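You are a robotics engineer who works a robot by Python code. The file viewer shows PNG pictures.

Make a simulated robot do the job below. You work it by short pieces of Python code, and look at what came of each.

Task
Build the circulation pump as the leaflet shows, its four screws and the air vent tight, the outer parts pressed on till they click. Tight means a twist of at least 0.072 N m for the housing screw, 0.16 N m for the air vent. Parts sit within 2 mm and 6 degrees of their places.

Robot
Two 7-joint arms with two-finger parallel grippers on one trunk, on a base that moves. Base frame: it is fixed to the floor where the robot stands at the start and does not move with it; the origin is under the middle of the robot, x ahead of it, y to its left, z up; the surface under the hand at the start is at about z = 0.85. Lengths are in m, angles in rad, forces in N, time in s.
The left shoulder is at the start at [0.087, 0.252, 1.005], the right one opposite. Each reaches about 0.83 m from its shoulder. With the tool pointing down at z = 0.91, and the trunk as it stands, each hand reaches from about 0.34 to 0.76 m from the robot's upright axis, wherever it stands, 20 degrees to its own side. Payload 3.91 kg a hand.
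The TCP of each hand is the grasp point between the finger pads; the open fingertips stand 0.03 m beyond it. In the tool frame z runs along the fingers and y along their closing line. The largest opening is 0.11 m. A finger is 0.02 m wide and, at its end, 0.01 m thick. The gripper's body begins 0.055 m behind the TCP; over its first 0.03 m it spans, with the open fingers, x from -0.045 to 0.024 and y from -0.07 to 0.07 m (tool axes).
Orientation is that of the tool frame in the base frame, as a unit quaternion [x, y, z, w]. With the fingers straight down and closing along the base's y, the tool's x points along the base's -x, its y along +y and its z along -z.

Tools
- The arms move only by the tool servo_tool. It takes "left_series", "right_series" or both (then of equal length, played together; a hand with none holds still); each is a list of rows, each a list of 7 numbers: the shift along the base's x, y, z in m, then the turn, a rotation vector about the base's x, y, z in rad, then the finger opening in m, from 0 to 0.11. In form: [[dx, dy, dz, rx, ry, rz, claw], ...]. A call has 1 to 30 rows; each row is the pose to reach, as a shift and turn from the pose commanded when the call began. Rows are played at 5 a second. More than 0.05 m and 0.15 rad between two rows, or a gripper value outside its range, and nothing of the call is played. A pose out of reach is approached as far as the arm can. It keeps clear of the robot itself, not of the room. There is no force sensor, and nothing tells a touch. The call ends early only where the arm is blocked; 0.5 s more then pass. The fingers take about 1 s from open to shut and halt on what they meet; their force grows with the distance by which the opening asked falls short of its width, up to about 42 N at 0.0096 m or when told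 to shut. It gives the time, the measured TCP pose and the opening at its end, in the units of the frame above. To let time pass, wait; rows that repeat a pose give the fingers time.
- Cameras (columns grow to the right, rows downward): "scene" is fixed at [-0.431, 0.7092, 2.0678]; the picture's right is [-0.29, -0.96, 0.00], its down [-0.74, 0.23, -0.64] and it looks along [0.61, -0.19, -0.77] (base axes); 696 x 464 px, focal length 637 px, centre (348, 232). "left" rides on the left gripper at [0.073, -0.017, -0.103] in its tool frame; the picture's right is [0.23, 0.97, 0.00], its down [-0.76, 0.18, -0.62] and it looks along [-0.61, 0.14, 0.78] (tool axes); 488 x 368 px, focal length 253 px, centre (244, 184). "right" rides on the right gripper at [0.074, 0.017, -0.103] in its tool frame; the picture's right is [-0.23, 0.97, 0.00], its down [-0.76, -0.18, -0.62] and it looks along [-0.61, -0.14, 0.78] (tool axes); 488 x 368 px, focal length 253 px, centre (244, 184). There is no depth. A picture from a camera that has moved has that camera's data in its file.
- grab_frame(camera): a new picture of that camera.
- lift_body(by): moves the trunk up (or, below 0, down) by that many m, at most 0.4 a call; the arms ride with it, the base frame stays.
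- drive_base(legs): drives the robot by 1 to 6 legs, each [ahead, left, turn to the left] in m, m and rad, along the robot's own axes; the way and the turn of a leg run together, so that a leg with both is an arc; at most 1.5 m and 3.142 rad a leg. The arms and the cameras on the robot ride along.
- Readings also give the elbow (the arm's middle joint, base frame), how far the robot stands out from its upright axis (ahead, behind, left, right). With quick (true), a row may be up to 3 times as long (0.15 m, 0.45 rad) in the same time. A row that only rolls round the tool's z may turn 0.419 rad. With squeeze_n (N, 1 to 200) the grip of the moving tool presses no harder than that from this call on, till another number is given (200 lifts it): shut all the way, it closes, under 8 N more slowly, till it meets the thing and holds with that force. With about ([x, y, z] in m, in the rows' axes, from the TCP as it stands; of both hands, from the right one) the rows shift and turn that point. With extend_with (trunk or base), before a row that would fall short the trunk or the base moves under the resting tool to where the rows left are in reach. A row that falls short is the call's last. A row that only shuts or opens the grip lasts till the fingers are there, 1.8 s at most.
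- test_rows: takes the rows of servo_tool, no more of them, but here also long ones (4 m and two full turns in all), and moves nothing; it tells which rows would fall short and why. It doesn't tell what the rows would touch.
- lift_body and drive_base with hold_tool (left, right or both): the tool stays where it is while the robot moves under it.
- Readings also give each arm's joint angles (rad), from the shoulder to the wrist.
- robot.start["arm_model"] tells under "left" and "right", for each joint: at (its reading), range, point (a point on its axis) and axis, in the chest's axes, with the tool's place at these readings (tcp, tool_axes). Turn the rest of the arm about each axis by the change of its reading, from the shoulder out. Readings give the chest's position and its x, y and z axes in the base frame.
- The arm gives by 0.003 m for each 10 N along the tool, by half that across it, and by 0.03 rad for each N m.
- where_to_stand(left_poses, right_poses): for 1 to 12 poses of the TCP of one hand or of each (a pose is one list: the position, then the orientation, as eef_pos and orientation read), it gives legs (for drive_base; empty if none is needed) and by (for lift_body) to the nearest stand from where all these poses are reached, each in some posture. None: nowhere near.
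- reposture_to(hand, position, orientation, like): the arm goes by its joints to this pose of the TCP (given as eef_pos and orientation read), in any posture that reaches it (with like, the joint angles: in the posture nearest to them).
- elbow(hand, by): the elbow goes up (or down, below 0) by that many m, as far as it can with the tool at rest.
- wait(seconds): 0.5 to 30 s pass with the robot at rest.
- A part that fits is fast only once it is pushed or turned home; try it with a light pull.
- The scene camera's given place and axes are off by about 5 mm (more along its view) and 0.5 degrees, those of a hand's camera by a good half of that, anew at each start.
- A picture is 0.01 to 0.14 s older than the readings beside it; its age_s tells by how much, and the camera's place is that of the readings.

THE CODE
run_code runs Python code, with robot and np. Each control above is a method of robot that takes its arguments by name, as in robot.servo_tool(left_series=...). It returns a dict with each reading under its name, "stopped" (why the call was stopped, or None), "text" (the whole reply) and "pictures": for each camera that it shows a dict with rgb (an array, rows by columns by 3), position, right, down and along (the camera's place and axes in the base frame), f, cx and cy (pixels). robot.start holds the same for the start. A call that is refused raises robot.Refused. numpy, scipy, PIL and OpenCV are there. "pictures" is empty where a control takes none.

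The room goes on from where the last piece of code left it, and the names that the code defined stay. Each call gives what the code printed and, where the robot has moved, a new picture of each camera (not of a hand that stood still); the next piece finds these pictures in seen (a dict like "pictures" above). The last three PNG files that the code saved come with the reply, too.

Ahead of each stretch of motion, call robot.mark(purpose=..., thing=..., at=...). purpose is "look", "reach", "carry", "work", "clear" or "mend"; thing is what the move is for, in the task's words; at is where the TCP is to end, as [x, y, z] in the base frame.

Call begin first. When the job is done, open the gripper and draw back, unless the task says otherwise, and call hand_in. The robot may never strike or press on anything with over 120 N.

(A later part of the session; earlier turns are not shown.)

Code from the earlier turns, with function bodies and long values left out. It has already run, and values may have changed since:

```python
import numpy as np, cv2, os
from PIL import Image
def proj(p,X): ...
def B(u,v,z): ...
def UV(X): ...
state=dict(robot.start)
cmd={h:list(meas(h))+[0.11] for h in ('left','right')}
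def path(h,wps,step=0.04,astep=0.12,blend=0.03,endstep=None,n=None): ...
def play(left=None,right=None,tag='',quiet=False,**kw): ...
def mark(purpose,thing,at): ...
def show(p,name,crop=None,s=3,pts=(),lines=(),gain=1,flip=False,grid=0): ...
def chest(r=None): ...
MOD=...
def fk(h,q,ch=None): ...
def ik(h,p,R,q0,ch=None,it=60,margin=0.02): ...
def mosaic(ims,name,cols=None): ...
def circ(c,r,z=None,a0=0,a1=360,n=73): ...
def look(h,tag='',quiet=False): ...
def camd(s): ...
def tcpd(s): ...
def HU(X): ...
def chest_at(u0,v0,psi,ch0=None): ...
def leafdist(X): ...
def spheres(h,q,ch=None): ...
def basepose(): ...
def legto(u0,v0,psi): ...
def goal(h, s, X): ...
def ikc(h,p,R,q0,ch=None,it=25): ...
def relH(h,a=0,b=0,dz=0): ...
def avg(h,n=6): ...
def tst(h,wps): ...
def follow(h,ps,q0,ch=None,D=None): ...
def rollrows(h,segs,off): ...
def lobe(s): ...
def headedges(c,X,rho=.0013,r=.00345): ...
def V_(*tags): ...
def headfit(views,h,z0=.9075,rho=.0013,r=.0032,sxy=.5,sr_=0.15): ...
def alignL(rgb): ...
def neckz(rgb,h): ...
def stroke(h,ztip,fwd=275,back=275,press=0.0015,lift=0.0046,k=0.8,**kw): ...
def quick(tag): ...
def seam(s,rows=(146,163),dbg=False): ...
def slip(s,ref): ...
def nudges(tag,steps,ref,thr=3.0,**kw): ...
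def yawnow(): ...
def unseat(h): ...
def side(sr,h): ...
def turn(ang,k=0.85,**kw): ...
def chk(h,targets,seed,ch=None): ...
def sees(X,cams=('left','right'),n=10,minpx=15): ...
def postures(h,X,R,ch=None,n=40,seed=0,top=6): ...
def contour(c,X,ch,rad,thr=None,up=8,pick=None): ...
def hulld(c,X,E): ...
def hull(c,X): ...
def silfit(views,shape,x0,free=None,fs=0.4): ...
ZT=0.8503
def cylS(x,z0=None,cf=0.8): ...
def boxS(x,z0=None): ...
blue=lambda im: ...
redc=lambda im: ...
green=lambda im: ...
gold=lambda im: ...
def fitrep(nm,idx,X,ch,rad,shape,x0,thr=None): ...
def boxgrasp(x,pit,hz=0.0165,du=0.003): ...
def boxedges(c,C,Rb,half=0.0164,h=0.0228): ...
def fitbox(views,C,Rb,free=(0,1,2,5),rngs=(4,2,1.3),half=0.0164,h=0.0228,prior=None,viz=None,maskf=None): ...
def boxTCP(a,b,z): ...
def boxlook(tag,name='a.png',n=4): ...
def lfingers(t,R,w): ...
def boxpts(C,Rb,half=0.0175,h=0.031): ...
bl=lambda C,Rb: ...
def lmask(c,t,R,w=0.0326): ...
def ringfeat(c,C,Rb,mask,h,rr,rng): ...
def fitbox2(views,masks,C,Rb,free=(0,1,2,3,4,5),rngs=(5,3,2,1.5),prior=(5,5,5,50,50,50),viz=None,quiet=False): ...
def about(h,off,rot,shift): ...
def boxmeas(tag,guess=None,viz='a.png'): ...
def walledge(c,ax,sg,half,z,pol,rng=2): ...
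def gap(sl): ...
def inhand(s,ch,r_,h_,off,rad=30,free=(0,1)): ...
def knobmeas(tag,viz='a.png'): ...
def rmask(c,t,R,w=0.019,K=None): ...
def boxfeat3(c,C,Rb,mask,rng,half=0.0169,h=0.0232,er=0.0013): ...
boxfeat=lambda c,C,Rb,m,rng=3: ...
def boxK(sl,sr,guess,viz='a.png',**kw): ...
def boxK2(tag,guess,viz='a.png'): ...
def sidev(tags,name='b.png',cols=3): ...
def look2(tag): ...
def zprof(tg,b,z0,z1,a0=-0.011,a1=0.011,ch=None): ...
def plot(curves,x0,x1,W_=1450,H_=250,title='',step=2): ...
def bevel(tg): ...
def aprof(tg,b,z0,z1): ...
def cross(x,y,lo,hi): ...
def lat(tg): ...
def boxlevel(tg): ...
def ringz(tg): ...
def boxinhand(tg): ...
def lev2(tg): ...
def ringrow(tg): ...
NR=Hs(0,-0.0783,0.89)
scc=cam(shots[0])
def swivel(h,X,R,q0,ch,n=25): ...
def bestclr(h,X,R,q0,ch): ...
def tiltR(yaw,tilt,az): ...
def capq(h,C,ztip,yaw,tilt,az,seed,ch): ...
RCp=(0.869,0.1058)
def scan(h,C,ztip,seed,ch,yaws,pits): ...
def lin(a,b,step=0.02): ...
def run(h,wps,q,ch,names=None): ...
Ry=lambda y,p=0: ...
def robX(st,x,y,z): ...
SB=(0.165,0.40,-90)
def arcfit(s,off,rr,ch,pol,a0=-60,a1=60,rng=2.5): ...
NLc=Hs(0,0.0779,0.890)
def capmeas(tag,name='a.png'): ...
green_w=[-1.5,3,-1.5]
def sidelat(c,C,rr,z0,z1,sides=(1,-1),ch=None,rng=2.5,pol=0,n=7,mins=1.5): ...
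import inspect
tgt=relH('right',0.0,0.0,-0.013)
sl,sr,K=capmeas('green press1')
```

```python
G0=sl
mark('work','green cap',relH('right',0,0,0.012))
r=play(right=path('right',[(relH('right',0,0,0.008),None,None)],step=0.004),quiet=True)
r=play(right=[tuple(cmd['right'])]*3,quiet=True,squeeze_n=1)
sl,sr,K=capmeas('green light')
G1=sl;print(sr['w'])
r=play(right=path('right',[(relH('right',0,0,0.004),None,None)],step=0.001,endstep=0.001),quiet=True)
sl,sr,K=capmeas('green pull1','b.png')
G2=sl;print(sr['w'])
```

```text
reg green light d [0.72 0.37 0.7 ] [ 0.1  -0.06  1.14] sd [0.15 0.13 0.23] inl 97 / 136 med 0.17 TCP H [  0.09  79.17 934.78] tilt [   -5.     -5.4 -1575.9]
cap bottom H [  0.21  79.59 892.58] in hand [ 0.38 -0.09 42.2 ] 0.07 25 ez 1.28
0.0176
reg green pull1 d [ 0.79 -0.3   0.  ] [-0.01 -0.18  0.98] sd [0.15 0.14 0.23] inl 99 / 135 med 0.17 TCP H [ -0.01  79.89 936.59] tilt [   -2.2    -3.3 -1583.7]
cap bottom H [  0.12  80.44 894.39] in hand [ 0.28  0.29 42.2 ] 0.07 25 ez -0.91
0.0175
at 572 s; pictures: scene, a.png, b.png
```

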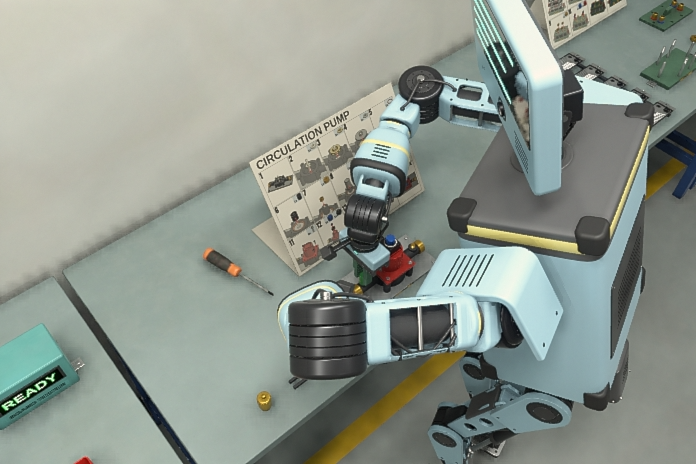

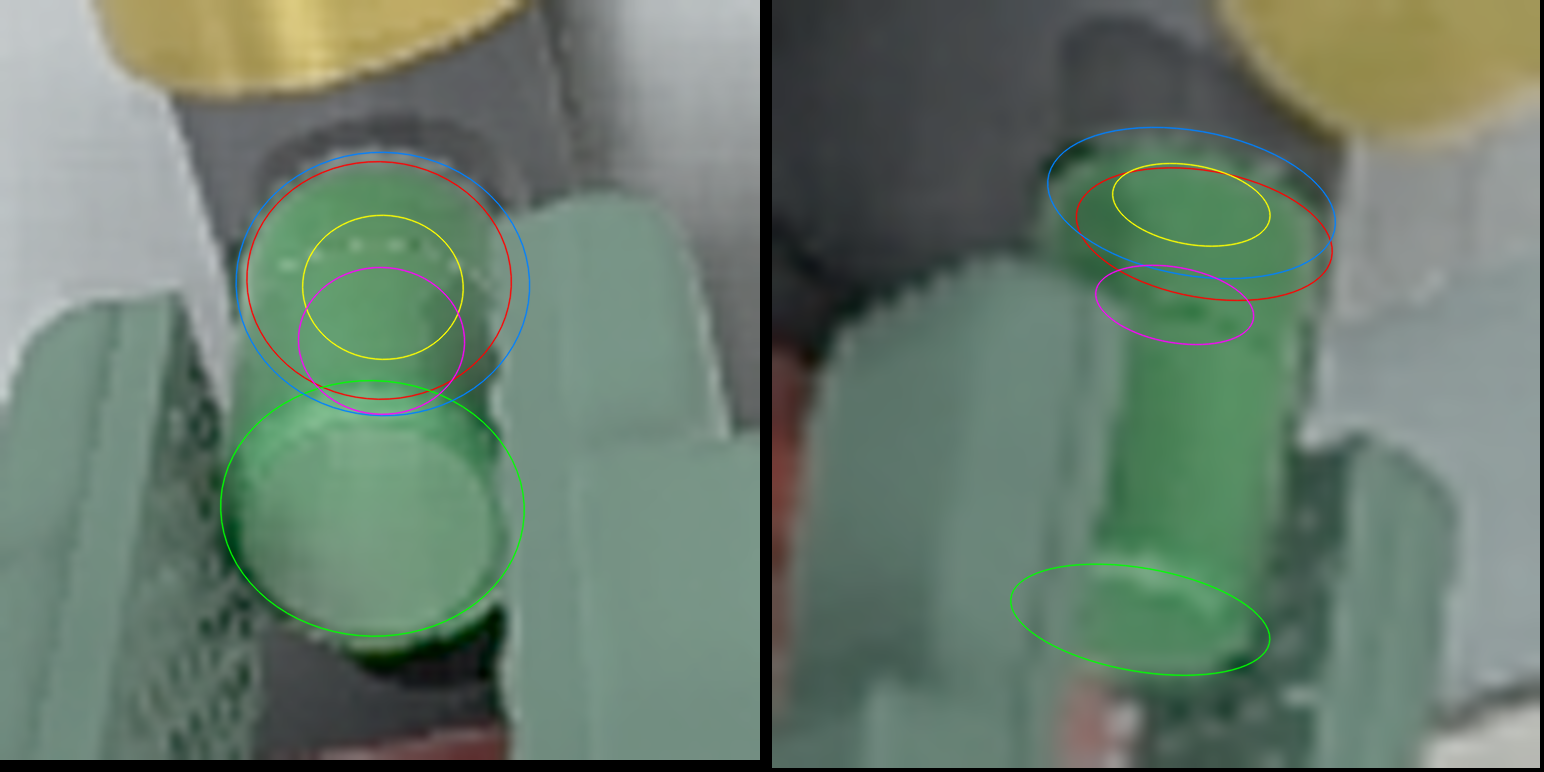

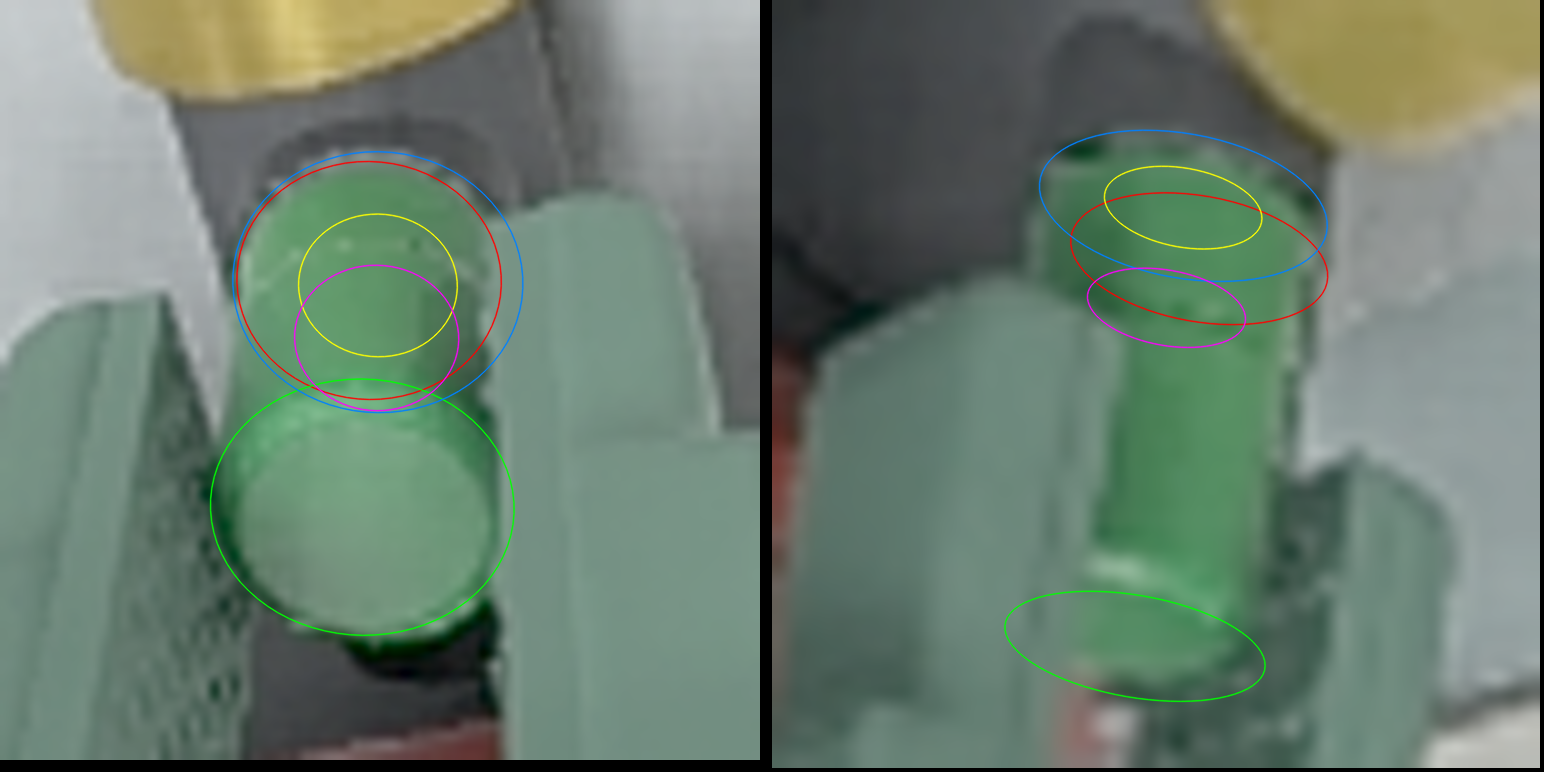

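```python
def capcmp(S,name='a.png'):
    c0=camd(S[0]);uv=np.round(proj(c0,NLc+[0,0,0.014]));ims=[]
    for s in S:
        ims.append(show(dict(c0,rgb=s['rgb']),None,(uv[0]-18,uv[1]-24,uv[0]+18,uv[1]+24),13,gain=1.8))
    mosaic(ims,name)
    a,b=int(uv[0]),int(uv[1])
    for s in S:
        g=green(s['rgb'].astype(float)) if callable(green) else None
        print(np.round(g[b-20:b-8,a:a+6].mean(1),0),np.round(g[b+12:b+24,a-4:a+2].mean(1),0))
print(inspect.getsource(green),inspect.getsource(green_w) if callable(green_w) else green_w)
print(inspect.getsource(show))
capcmp([G0,G1,G2])
```

```text
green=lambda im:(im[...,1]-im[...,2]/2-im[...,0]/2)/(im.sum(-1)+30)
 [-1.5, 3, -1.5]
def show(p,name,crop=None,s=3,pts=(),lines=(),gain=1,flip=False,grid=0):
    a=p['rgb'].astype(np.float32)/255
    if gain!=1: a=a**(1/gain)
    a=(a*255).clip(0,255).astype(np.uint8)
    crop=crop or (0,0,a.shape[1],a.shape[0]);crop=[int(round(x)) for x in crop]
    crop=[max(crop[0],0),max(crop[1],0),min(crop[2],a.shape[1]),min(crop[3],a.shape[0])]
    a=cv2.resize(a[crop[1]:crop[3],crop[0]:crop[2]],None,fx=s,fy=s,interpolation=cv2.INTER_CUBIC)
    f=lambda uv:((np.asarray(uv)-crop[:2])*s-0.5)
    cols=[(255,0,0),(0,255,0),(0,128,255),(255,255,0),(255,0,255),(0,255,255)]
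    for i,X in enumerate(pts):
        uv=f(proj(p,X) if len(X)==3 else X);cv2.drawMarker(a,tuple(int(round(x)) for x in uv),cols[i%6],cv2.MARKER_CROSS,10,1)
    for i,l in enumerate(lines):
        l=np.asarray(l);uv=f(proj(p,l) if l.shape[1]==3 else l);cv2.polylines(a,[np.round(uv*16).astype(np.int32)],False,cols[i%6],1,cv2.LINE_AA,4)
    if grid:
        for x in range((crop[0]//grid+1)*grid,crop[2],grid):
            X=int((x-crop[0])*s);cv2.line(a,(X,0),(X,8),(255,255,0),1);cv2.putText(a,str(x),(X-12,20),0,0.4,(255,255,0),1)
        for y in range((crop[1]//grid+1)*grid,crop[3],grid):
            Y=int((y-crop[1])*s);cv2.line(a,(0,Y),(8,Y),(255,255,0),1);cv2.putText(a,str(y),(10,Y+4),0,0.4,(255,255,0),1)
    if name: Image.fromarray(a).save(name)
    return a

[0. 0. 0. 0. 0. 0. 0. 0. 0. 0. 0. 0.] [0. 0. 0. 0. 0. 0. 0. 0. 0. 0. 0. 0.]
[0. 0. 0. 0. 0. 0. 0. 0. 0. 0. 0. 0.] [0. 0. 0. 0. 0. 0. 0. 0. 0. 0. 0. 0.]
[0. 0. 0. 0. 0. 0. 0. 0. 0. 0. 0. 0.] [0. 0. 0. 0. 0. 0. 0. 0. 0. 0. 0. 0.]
at 572 s; pictures: a.png
```

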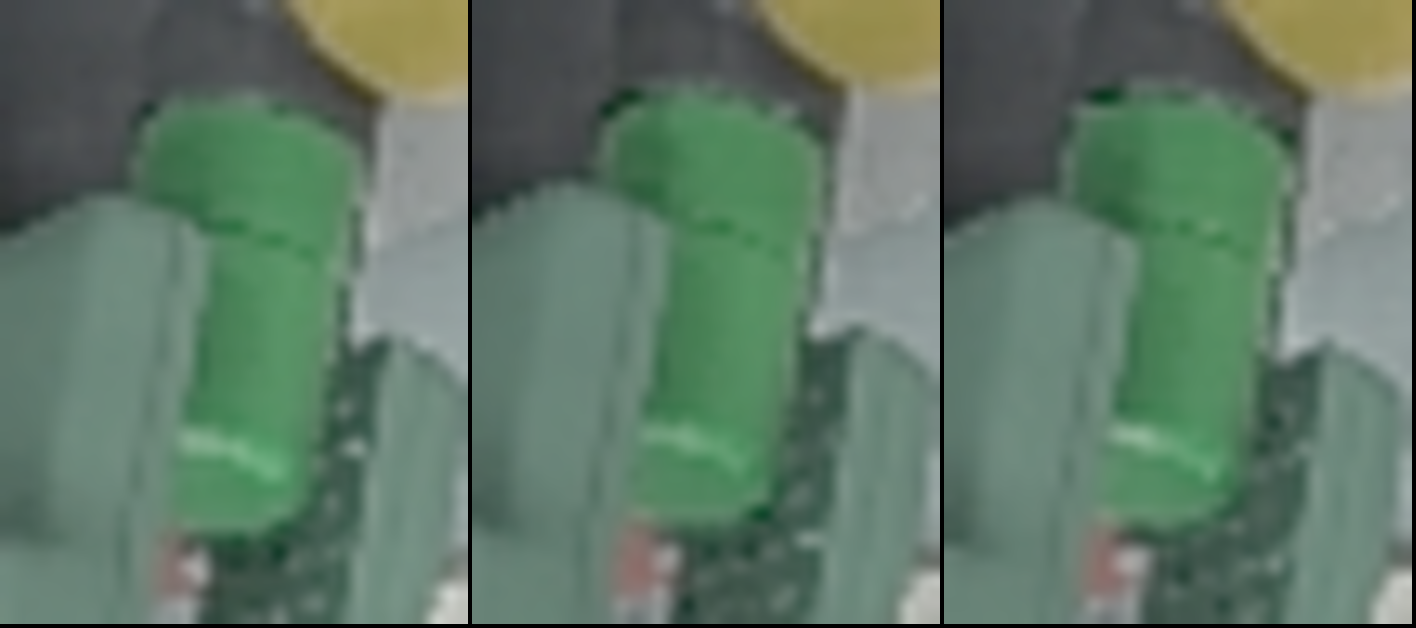

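```python
print(SB,NR,HU(NR),RCp)
print({k:state[k] for k in state if 'joint' in k or 'chest' in k})
```

```text
(0.165, 0.4, -90) [0.4069 0.2881 0.89  ] [-0.     -0.0783  0.89  ] (0.869, 0.1058)
{'left_joint angles': [-0.295, 2.321, -0.003, 2.417, 0.393, 0.23, 0.86], 'right_joint angles': [1.874, -0.056, -1.824, 1.691, -1.606, 1.323, 0.541], 'chest position': [0.1734, 0.1403, 1.2192], 'chest axes': [[0.687, 0.6603, -0.3034], [-0.6929, 0.721, 0.0001], [0.2188, 0.2101, 0.9529]], "left joints allow a turn about the tool's z of": [5.411, -2.793], "right joints allow a turn about the tool's z of": [2.443, -3.491]}
at 572 s; pictures: none, as the robot has not moved
```

```python
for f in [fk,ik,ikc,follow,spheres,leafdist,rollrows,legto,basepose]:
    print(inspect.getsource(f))
print(MOD['left']['rng'],MOD['right']['rng'])
s=robot.grab_frame(camera='scene');sc=s['pictures']['scene']
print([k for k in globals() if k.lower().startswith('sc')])
```

```text
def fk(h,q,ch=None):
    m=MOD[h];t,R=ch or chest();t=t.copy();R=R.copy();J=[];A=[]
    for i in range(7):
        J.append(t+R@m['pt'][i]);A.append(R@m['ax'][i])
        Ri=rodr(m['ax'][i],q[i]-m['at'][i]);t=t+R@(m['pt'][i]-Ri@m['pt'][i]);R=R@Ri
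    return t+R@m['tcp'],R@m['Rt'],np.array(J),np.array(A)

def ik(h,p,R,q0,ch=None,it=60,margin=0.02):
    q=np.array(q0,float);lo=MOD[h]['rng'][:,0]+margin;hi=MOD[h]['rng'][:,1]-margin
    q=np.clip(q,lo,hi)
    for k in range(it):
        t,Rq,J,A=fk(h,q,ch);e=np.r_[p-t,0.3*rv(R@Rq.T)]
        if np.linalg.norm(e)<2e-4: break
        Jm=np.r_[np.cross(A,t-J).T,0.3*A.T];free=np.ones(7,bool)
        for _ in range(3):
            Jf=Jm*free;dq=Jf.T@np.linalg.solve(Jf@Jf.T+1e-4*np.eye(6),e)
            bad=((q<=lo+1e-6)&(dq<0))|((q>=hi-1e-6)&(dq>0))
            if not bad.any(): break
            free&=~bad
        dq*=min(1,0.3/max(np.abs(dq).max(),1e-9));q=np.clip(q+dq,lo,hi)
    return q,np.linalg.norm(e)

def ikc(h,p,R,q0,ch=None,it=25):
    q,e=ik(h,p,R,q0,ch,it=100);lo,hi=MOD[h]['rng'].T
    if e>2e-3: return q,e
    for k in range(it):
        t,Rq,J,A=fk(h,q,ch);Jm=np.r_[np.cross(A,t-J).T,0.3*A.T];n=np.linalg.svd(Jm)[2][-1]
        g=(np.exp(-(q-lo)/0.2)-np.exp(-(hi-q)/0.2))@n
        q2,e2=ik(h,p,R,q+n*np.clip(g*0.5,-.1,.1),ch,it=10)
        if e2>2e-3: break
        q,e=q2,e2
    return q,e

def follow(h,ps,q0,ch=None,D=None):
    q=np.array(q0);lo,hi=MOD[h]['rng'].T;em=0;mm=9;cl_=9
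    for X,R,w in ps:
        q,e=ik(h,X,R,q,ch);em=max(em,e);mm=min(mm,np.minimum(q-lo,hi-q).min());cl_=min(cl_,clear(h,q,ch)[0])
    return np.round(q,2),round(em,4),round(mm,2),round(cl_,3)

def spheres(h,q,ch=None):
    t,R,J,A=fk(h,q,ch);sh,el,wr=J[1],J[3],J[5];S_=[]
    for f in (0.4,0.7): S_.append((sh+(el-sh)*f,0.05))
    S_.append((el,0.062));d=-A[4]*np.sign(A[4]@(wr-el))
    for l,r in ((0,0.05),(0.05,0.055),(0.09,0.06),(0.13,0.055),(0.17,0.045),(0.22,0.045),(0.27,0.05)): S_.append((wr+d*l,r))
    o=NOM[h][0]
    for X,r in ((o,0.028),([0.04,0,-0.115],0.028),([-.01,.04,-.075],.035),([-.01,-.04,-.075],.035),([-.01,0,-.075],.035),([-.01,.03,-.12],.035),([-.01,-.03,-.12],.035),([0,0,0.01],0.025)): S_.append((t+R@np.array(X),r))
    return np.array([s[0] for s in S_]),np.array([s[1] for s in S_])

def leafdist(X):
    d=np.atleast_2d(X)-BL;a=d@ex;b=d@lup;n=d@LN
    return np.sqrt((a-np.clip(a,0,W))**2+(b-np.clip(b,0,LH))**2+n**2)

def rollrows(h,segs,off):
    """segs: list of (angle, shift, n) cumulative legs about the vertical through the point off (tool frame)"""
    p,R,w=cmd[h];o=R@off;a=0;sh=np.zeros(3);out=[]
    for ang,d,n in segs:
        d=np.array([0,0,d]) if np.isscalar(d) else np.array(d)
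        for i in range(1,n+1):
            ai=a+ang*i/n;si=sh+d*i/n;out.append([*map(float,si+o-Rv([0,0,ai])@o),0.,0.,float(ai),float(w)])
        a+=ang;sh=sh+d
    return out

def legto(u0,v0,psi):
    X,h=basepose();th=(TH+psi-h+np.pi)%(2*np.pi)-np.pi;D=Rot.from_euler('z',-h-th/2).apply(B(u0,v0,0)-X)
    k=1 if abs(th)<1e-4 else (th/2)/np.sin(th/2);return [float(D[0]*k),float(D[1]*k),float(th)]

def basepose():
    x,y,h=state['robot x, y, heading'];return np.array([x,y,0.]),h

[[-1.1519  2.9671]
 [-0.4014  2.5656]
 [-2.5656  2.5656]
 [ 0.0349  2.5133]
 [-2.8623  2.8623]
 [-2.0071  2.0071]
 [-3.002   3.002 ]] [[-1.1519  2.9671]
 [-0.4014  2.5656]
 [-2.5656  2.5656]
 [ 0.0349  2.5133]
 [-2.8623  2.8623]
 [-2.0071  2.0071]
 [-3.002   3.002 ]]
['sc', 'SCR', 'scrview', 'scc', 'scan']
at 572 s; pictures: none, as the robot has not moved
```

```python
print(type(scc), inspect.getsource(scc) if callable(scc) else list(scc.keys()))
c=dict(scc,rgb=avg('scene',8)) if isinstance(scc,dict) else None
V0=B(0.42,0.585,ZT)
uv=proj(c,V0+[0,0,0.02]);print(uv)
show(c,'a.png',(uv[0]-25,uv[1]-25,uv[0]+25,uv[1]+25),18,gain=1.2,lines=[circ(V0,0.008),circ(V0+[0,0,0.035],0.011),circ(V0+[0,0,0.045],0.004)])
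for yw in (0,45,90,135,180,-135,-90,-45):
    print(yw);chk('left',[('pick',V0+[0,0,0.05],yw),('above',V0+[0,0,0.16],yw)],[-0.8,2.0,0.75,2.33,-1.84,1.1,0])
```

```text
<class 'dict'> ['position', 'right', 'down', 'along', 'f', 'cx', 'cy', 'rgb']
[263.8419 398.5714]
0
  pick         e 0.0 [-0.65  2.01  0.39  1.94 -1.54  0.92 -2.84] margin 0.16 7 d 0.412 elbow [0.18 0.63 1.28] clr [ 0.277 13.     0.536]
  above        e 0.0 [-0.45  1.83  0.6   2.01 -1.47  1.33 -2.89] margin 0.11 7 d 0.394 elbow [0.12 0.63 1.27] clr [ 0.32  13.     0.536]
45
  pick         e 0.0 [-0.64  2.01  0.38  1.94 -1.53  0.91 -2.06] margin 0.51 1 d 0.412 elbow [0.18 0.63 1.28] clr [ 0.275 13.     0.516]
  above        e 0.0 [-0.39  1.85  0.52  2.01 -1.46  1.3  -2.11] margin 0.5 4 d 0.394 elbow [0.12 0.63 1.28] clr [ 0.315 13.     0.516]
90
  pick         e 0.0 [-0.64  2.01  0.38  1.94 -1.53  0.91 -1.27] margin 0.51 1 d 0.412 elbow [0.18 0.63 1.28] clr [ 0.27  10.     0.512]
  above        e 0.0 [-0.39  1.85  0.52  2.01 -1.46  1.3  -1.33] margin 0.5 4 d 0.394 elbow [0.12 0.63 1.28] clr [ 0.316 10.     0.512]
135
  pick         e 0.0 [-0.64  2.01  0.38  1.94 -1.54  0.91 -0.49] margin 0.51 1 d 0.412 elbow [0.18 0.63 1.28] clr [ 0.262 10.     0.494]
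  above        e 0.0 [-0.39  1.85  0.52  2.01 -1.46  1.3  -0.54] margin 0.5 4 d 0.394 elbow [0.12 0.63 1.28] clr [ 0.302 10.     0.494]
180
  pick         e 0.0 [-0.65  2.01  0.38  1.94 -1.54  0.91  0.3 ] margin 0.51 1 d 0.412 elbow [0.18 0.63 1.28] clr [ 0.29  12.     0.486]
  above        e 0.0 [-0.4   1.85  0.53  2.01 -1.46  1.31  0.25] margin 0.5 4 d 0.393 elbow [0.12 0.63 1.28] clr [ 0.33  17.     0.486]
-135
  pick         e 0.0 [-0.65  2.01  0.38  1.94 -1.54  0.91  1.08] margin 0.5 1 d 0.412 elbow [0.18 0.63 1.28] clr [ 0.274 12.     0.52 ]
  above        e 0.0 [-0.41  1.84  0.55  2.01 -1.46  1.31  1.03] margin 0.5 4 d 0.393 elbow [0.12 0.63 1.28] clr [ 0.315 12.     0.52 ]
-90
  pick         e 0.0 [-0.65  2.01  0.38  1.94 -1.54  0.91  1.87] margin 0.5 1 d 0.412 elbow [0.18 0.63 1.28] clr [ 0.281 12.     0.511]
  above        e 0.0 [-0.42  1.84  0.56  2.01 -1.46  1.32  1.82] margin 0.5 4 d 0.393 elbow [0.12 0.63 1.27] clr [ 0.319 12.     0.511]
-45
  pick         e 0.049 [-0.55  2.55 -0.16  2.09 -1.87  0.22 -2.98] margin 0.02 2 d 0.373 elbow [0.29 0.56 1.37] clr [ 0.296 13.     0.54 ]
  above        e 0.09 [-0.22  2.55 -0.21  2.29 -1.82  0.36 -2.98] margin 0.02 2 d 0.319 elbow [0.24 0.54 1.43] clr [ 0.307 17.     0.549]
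at 572 s; pictures: a.png
```

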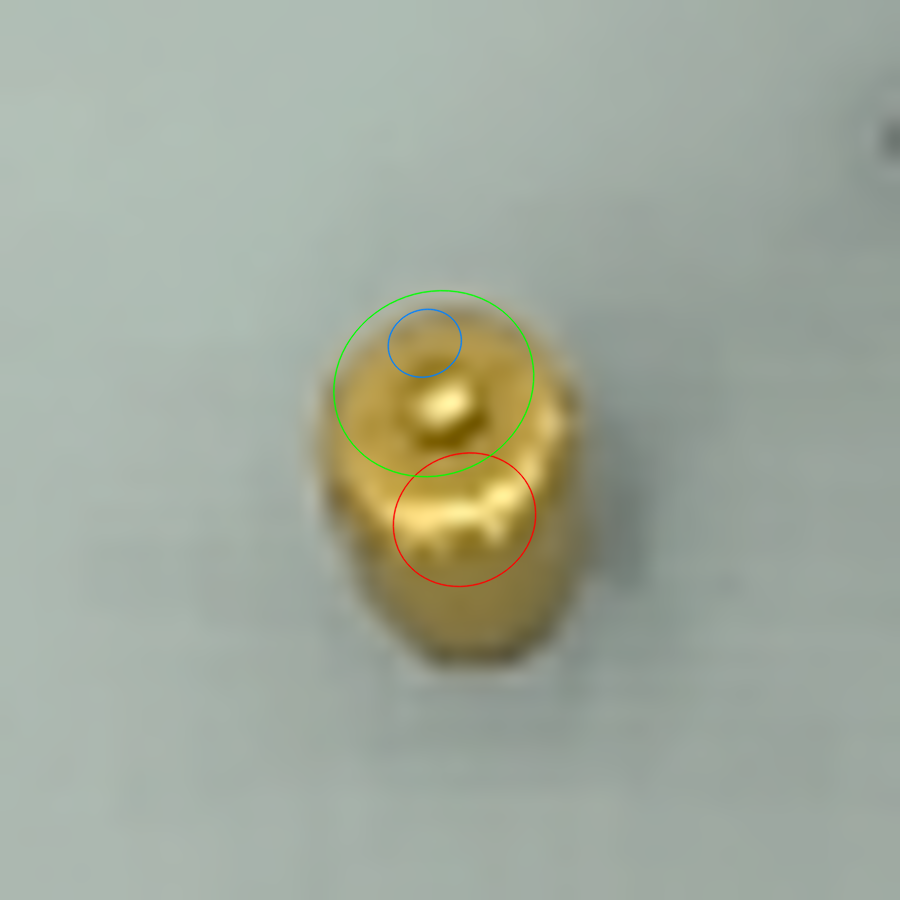

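```python
V0=B(0.4165,0.5845,ZT)
qL=np.array(state['left_joint angles']);ch=chest()
t,R,_,_=fk('left',qL);print(UV(t),'z axis',np.round(UV(R[:,2]),2),'x axis',np.round(UV(R[:,0]),2))
for yw in (-50,-70):
    print(yw)
    q=run('left',[('mid',B(0.42,0.47,1.02),Ry(yw,20)),('above',V0+[0,0,0.15],Ry(yw)),('pick',V0+[0,0,0.045],Ry(yw)),('up',robX((0.198,0.0505,19.6),0.30,0.32,1.075),Ry(yw))],qL,ch)
chB=chest_at(SB[0],SB[1],np.radians(SB[2]))
print('from B')
q=run('left',[('above',NR+[0,0,0.12],Ry(-150)),('on',NR+[0,0,0.05],Ry(-150))]+[('r%d'%k,NR+[0,0,0.05],Ry(-150-60*k)) for k in range(1,6)],q,chB)
print(tst('left',[(B(0.42,0.47,1.02),Ry(-60,20)),(V0+[0,0,0.15],Ry(-60)),(V0+[0,0,0.045],Ry(-60))]))
```

```text
[0.4227 0.3563 1.0007] z axis [ 0.33 -0.62 -0.71] x axis [-0.33  0.63 -0.7 ]
-50
  mid       [-0.08  2.54 -0.18  2.3  -0.34  0.35  1.82] e 0.0001 margin 0.02 clr 0.223 end [ 0.263 17.     0.531] elbow [0.2  0.53 1.45]
  above     [-0.21  2.55 -0.18  2.02 -0.78  0.59  2.12] e 0.0 margin 0.02 clr 0.271 end [ 0.329 17.     0.516] elbow [0.23 0.53 1.44]
  pick      [-0.55  2.55 -0.13  1.94 -0.9   0.34  2.24] e 0.0 margin 0.02 clr 0.302 end [ 0.301 17.     0.515] elbow [0.3  0.56 1.37]
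  up        [ 0.13  2.55 -0.    2.44 -0.95  0.74  2.61] e 0.0002 margin 0.02 clr 0.292 end [ 0.32  17.     0.559] elbow [0.16 0.5  1.48]
-70
  mid       [-0.12  2.54 -0.14  2.22 -0.3   0.51  1.46] e 0.0 margin 0.02 clr 0.223 end [ 0.264 17.     0.519] elbow [0.21 0.53 1.45]
  above     [-0.21  2.55 -0.18  2.02 -0.78  0.59  1.77] e 0.0 margin 0.02 clr 0.272 end [ 0.326 12.     0.512] elbow [0.23 0.53 1.44]
  pick      [-0.55  2.55 -0.13  1.94 -0.9   0.34  1.89] e 0.0 margin 0.02 clr 0.291 end [ 0.291 12.     0.511] elbow [0.3  0.56 1.37]
  up        [ 0.13  2.55 -0.    2.44 -0.95  0.74  2.26] e 0.0002 margin 0.02 clr 0.289 end [ 0.318 12.     0.555] elbow [0.16 0.5  1.48]
from B
  above     [-0.09  2.55 -0.04  2.44 -1.23  0.56  2.97] e 0.0 margin 0.02 clr 0.167 end [ 0.166 17.     0.338] elbow [0.6  0.23 1.46]
  on        [-0.33  2.55 -0.06  2.34 -1.33  0.42  2.98] e 0.0233 margin 0.02 clr 0.128 end [ 0.126 17.     0.337] elbow [0.6  0.18 1.42]
  r1        [-1.11  1.79  1.08  2.4  -1.81  1.32  2.12] e 0.0139 margin 0.02 clr 0.047 end [0.051 2.    0.206] elbow [0.73 0.26 1.21]
  r2        [-1.08  1.79  1.05  2.4  -1.81  1.31  1.08] e 0.0001 margin 0.04 clr 0.051 end [0.053 2.    0.206] elbow [0.73 0.26 1.22]
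  r3        [-1.05  1.8   1.02  2.4  -1.8   1.3   0.03] e 0.0001 margin 0.07 clr 0.053 end [0.055 2.    0.207] elbow [0.73 0.26 1.22]
  r4        [-1.02  1.8   0.98  2.4  -1.8   1.29 -1.01] e 0.0001 margin 0.1 clr 0.055 end [0.057 2.    0.207] elbow [0.73 0.26 1.22]
  r5        [-0.99  1.81  0.94  2.4  -1.8   1.28 -2.06] e 0.0001 margin 0.11 clr 0.058 end [0.06  2.    0.208] elbow [0.73 0.26 1.22]
every row is in reach
at 572 s; pictures: scene
```

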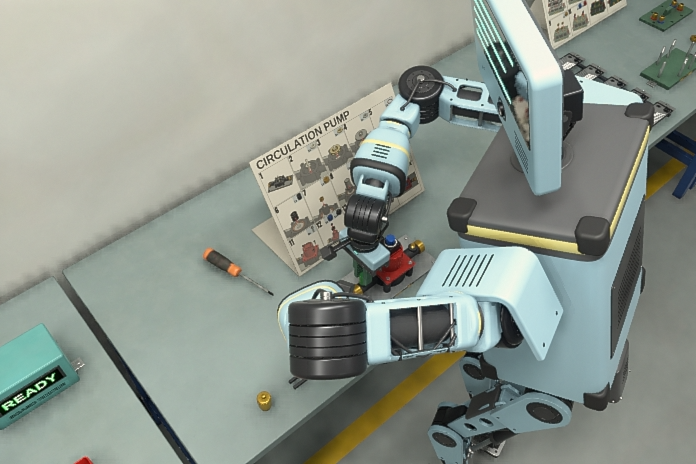

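```python
pr=relH('right',0,0,0.145)
mark('clear','green cap',pr)
r=play(right=[(cmd['right'][0],cmd['right'][1],0.036)],quiet=True,squeeze_n=200)
r=play(right=path('right',[(relH('right',0,0.003,0.06),None,None),(pr,None,None)],step=0.035),quiet=True)
G3=look('left','green done',quiet=True);G3['rgb']=avg('left',6)
look('right','green left',quiet=True)
capcmp([G1,G2,G3],'b.png')
RV=Ry(-50);pl=V0+[0,0,0.135]
mark('reach','air vent',pl)
r=play(left=path('left',[(B(0.42,0.47,1.015),Ry(-54,20),0.06),(pl,RV,0.06)],step=0.04,blend=0.06))
v1=look('left','vent1');v1['rgb']=avg('left',6);c=camd(v1)
uv=proj(c,V0+[0,0,0.02]);show(c,'a.png',(uv[0]-45,uv[1]-45,uv[0]+45,uv[1]+45),11,gain=1.2,lines=[circ(V0,0.012),circ(V0+[0,0,0.035],0.0135)])
print(state['left_joint angles'])
```

```text
[0. 0. 0. 0. 0. 0. 0. 0. 0. 0. 0. 0.] [0. 0. 0. 0. 0. 0. 0. 0. 0. 0. 0. 0.]
[0. 0. 0. 0. 0. 0. 0. 0. 0. 0. 0. 0.] [0. 0. 0. 0. 0. 0. 0. 0. 0. 0. 0. 0.]
[0. 0. 0. 0. 0. 0. 0. 0. 0. 0. 0. 0.] [ 0.  0.  0.  0.  0.  0.  0. -0. -0. -0. -0.  0.]
left t 577.0 uvz [0.4141 0.5848 0.9842] err mm [-2.42  0.27 -1.1 ] rot err [-0.0019  0.0004  0.0024] w 0.06 q [-0.262, 2.555, -0.19, 2.019, -0.771, 0.538, 2.115]
left vent1 TCP [0.4138 0.5844 0.9843] err mm [-2.69 -0.13 -0.97] rot mrad [-1.   2.   1.4] w 0.06
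[-0.262, 2.555, -0.19, 2.019, -0.771, 0.538, 2.115]
at 577 s; pictures: scene, right, left, b.png, a.png
```

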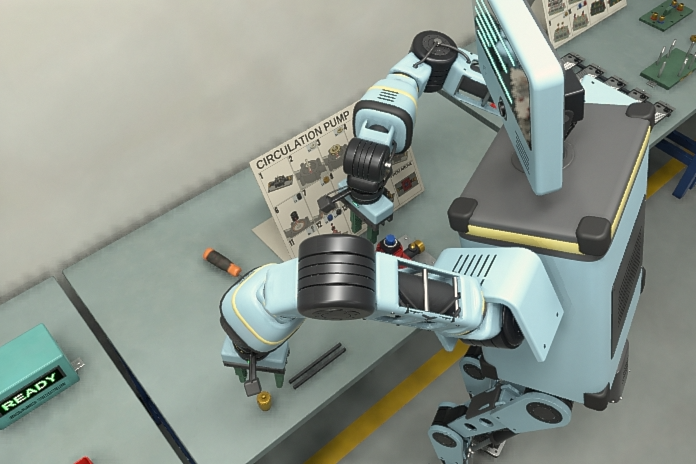

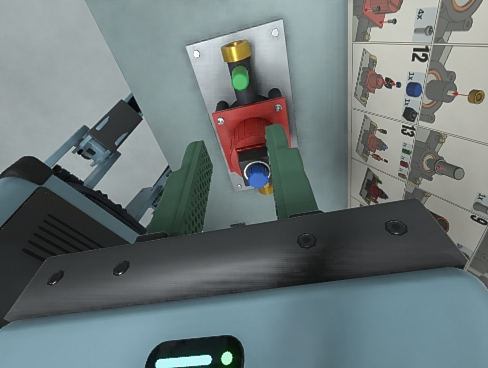

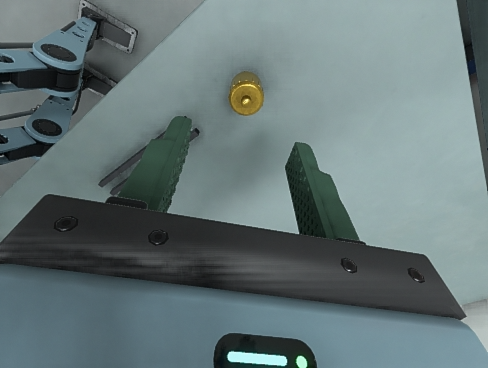

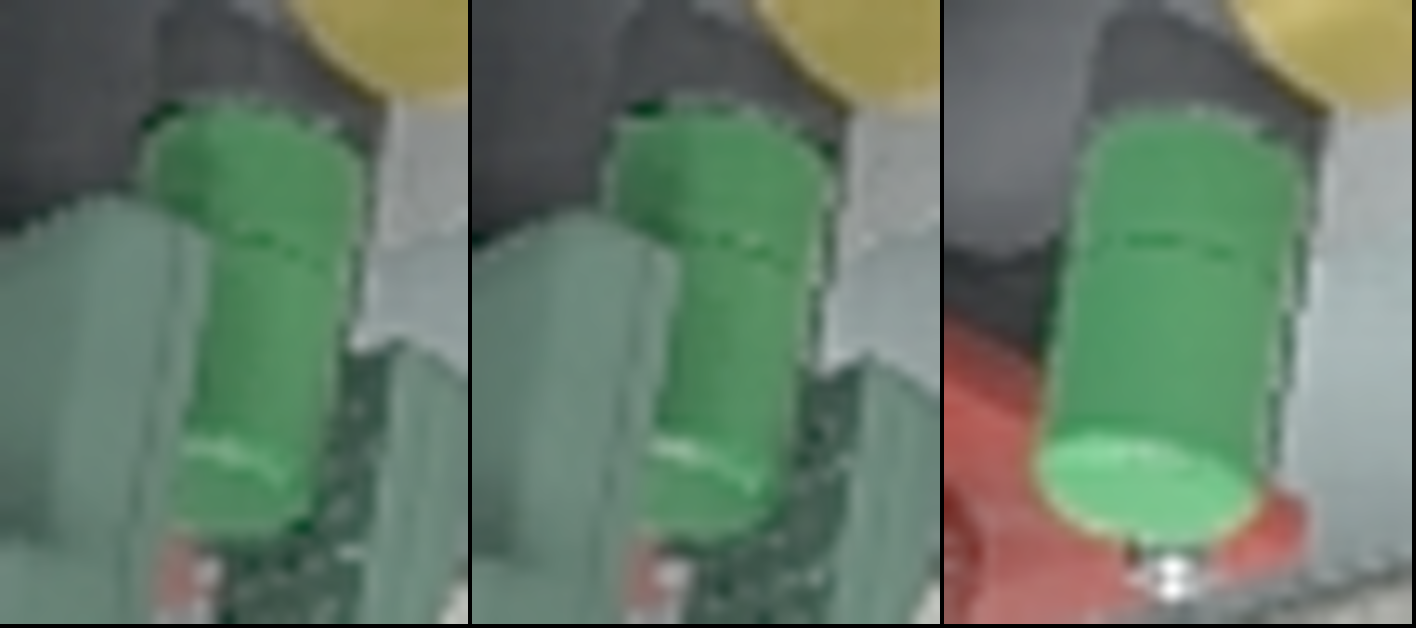

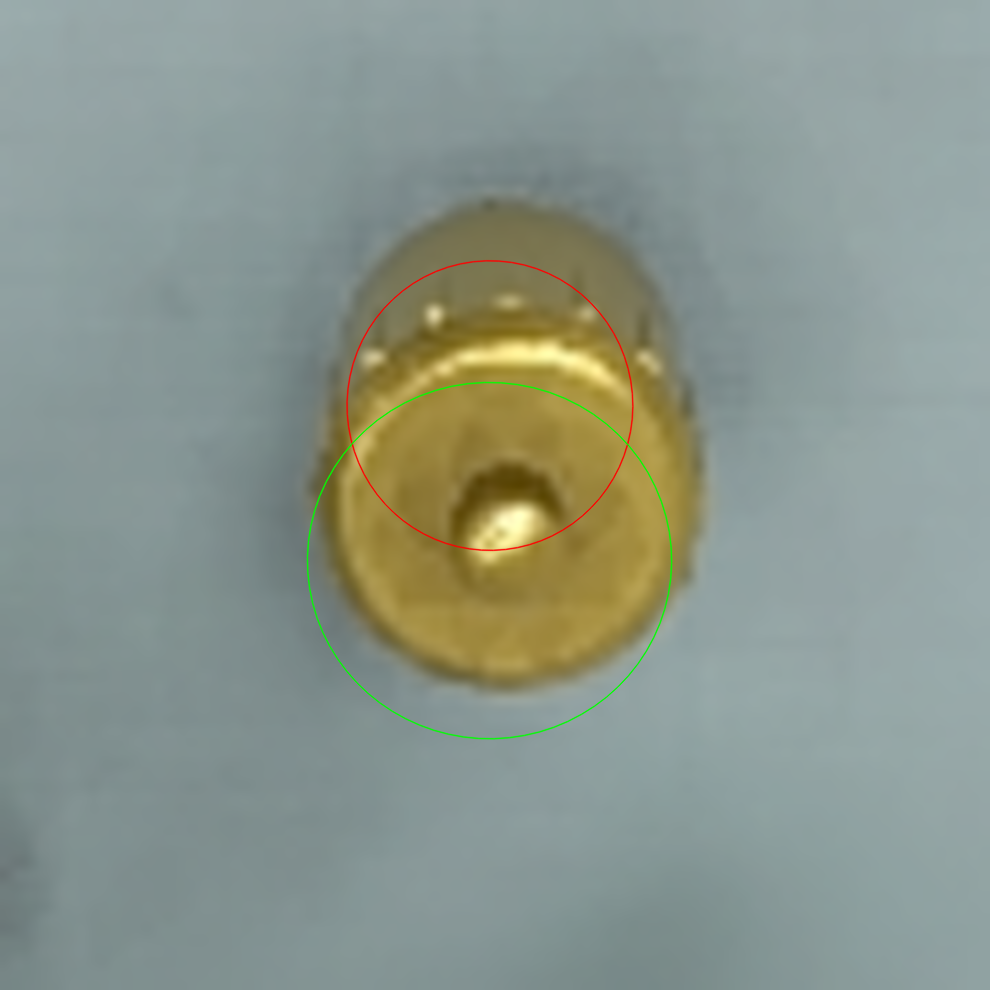

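```python
c1=camd(v1);cs=dict(scc,rgb=avg('scene',8))
E1=contour(c1,V0+[0,0,0.02],gold,40);Es=contour(cs,V0+[0,0,0.02],gold,22)
def ventS(x):
    C=B(x[0]/1e3,x[1]/1e3,0)
    return np.concatenate([circ(C,rr/1e3,ZT+z/1e3,n=49)[:-1] for rr,z in ((x[2],x[4]),(x[2],x[3]-2),(x[2]-1.5,x[3]))])
x,m=silfit([(c1,E1)],ventS,[418,585,14,33,0],free=[0,1,2,3]);print(x,m)
x2,m=silfit([(cs,Es)],ventS,x,free=[0,1,3]);print(x2,m)
x3,m=silfit([(c1,E1),(cs,Es)],ventS,x,free=[0,1,2,3,4]);print(x3,m)
uv=proj(c1,V0+[0,0,0.02]);us=proj(cs,V0+[0,0,0.02])
mosaic([show(c1,None,(uv[0]-32,uv[1]-34,uv[0]+32,uv[1]+30),12,gain=1.2,lines=[hull(c1,ventS(x)),E1]),show(cs,None,(us[0]-16,us[1]-16,us[0]+16,us[1]+16),24,gain=1.2,lines=[hull(cs,ventS(x)),Es])],'a.png')
# the leaflet's panel 13, from the right camera
sr=look('right','leaf',quiet=True);sr['rgb']=avg('right',8)
a=show(camd(sr),None,(350,105,425,205),10,gain=1.2);Image.fromarray(np.rot90(a)).save('b.png')
```

```text
[416.8503 586.1057  14.6308  26.2701   0.    ] 0.150924170506471
[418.6381 585.3806  14.6308  25.7125   0.    ] 0.40812434295122557
[414.0436 588.0748  13.9121  35.9655  10.0911] 0.3004565205753096
at 577 s; pictures: a.png, b.png
```

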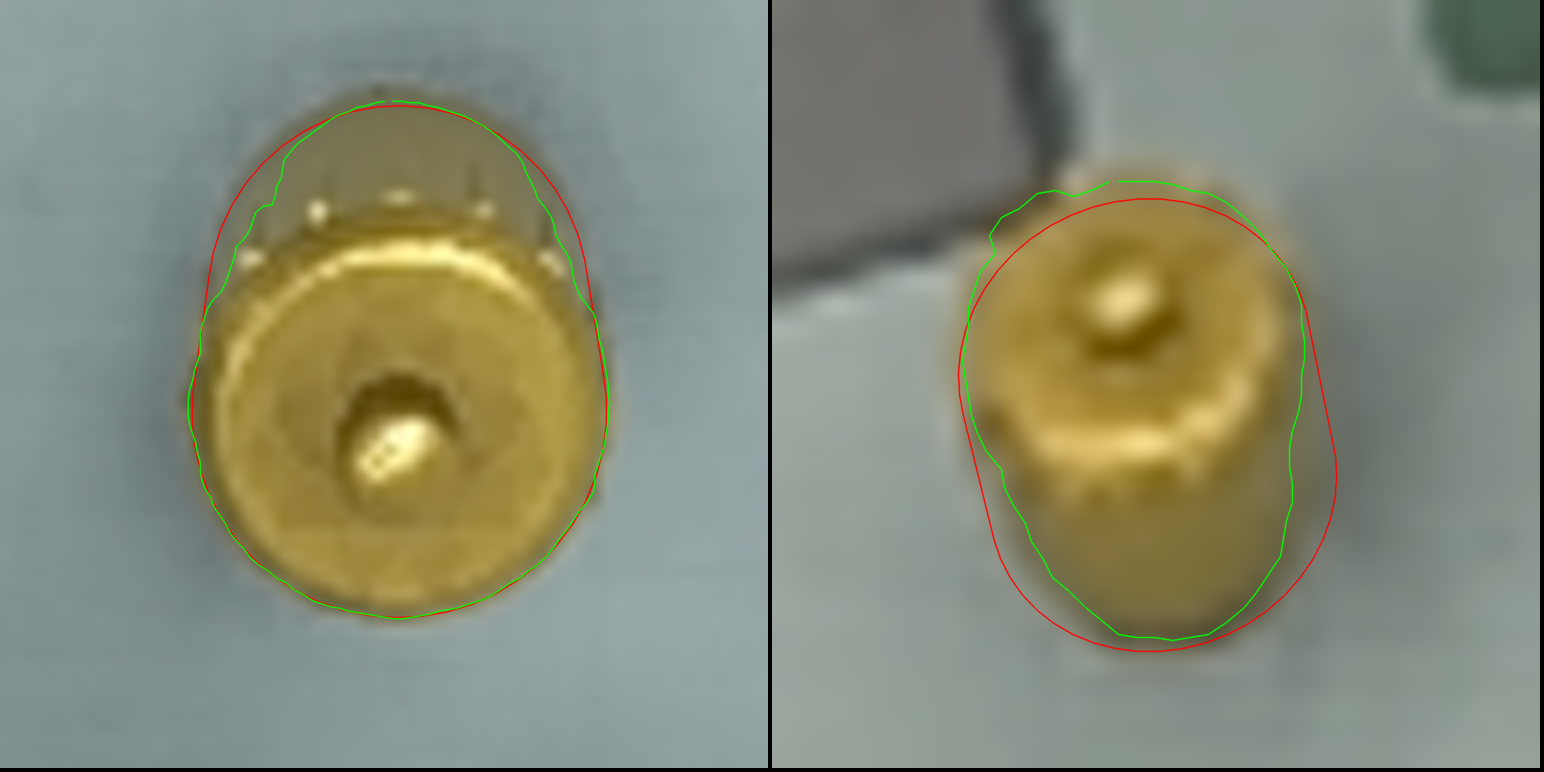

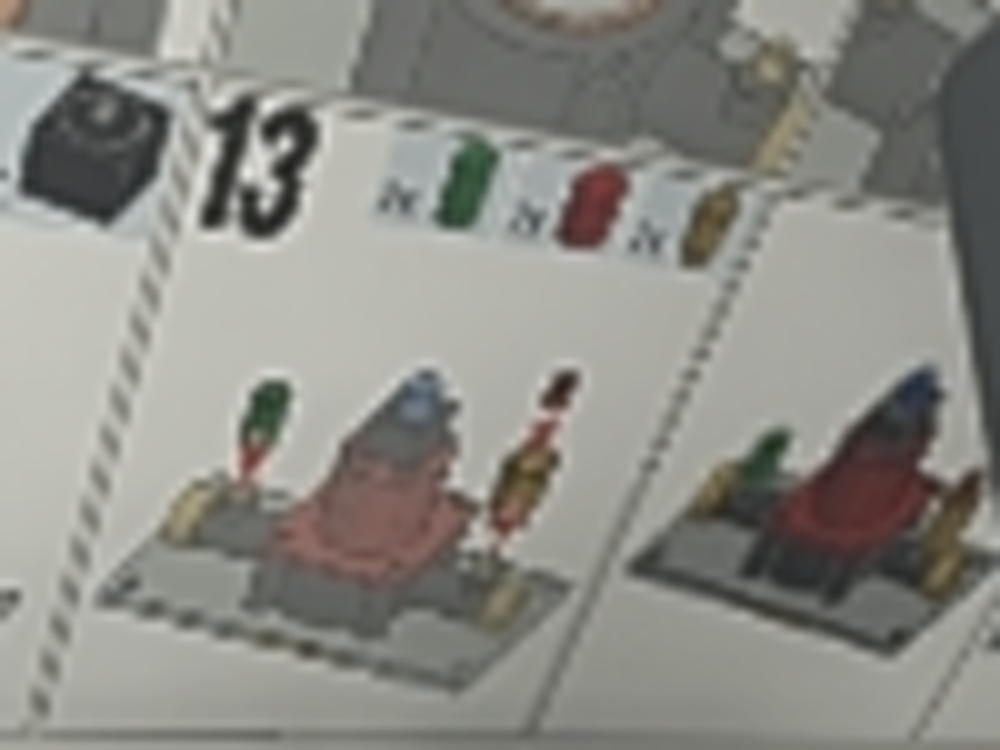

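```python
V1=B(0.4148,0.5875,ZT)
pl=goal('left',v1,V1+[0,0,0.085])
mark('reach','air vent',V1+[0,0,0.05])
r=play(left=path('left',[(pl,RV,0.055)],step=0.03))
v2=look('left','vent2');v2['rgb']=avg('left',6);c2=camd(v2)
def goldE(c,X,rad):
    return contour(c,X,gold,rad,thr=0.015)
E1=goldE(c1,V1+[0,0,0.02],42);E2=goldE(c2,V1+[0,0,0.02],55)
x,m=silfit([(c1,E1),(c2,E2)],ventS,x3,free=[0,1,2,3,4]);print(x,m)
uv=proj(c1,V1+[0,0,0.023]);u2=proj(c2,V1+[0,0,0.023])
mosaic([show(c1,None,(uv[0]-32,uv[1]-32,uv[0]+32,uv[1]+32),12,gain=1.2,lines=[hull(c1,ventS(x)),E1]),show(c2,None,(u2[0]-42,u2[1]-42,u2[0]+42,u2[1]+42),9,gain=1.2,lines=[hull(c2,ventS(x)),E2])],'a.png')
```

```text
left t 578.4 uvz [0.4168 0.5883 0.9361] err mm [-0.67  0.62 -0.17] rot err [-0.0015  0.0024  0.0024] w 0.055 q [-0.426, 2.466, -0.106, 1.965, -0.976, 0.497, 2.274]
left vent2 TCP [0.4169 0.5882 0.9357] err mm [-0.64  0.59 -0.54] rot mrad [-0.2  2.6  2. ] w 0.055
[412.8078 589.1925  14.2786  41.0157  12.326 ] 0.22085176870659495
at 578 s; pictures: scene, left, a.png
```

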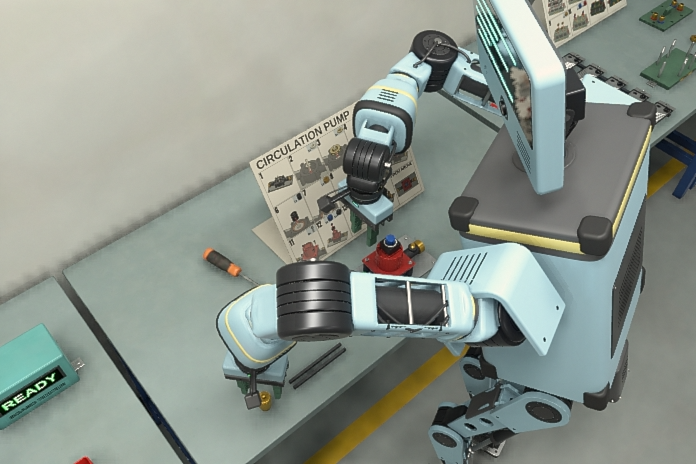

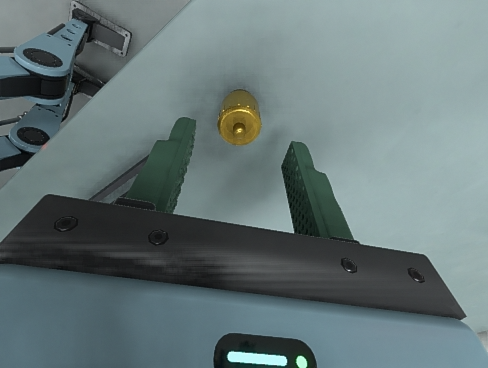

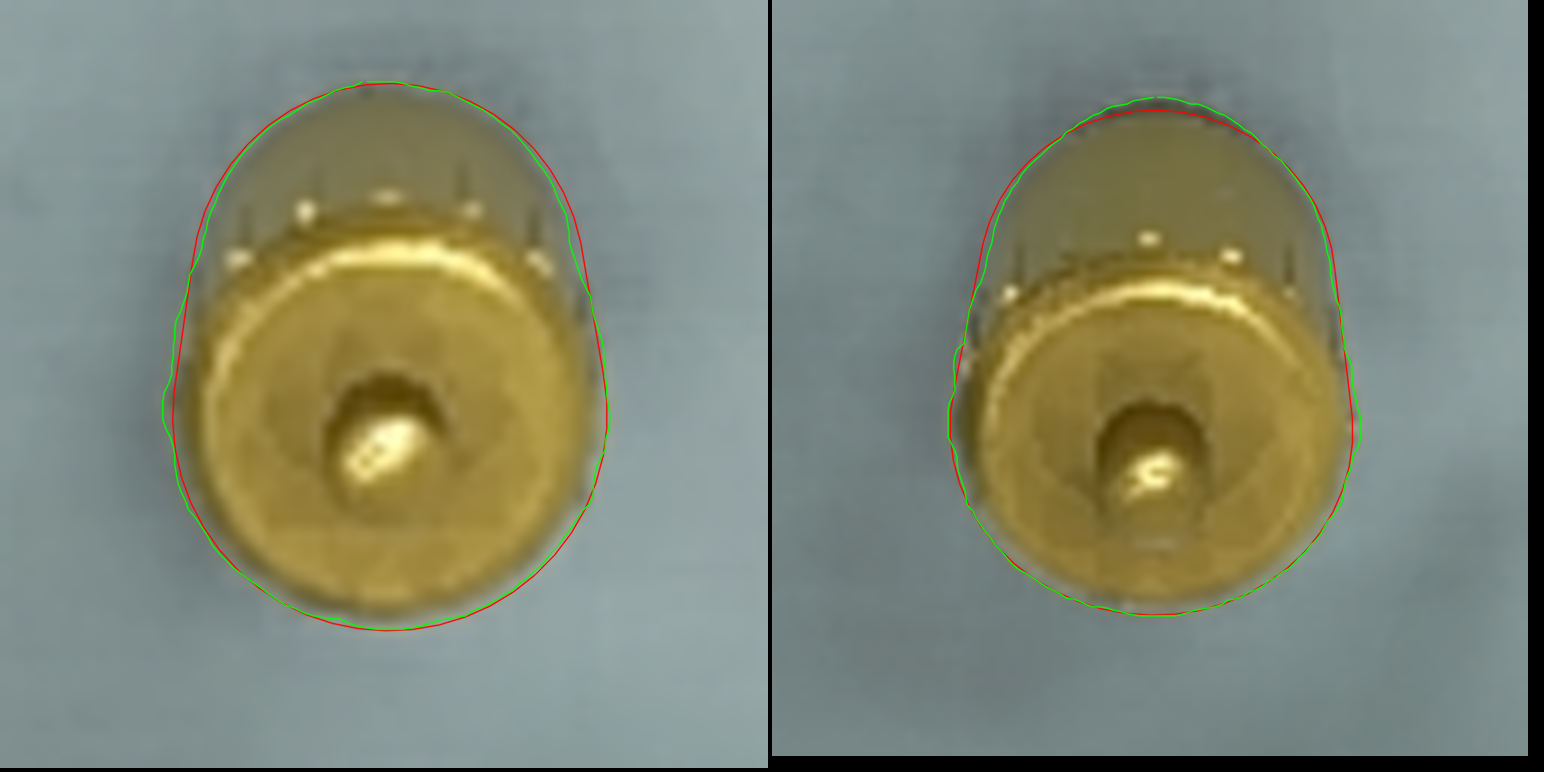

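```python
V1=B(0.4134,0.5887,ZT)
pl=goal('left',v2,V1+[0,0,0.051])
mark('reach','air vent',V1+[0,0,0.051])
r=play(left=path('left',[(pl+[0,0,0.015],RV,0.048),(pl,RV,0.042)],step=0.02,blend=0.008),quiet=True)
v3=look('left','vent3');v3['rgb']=avg('left',6);c3=camd(v3)
E3=goldE(c3,V1+[0,0,0.02],60)
x,m=silfit([(c1,E1),(c2,E2),(c3,E3)],ventS,x,free=[0,1,2,3,4]);print(x,m)
t,R=tcpd(v3);print('vent axis in tool',np.round(R.T@(B(x[0]/1e3,x[1]/1e3,ZT)-t)*1e3,2))
u2=proj(c3,V1+[0,0,0.02])
show(c3,'a.png',(u2[0]-60,u2[1]-55,u2[0]+60,u2[1]+55),9,gain=1.3,lines=[hull(c3,ventS(x))])
```

```text
left vent3 TCP [0.4145 0.5884 0.9028] err mm [0.41 0.3  0.95] rot mrad [-0.2  2.4 -0. ] w 0.0418
[412.1511 589.5766  14.084   42.9607  13.9905] 0.32425789891186696
vent axis in tool [ 2.3  -0.9  52.49]
at 580 s; pictures: scene, left, a.png
```

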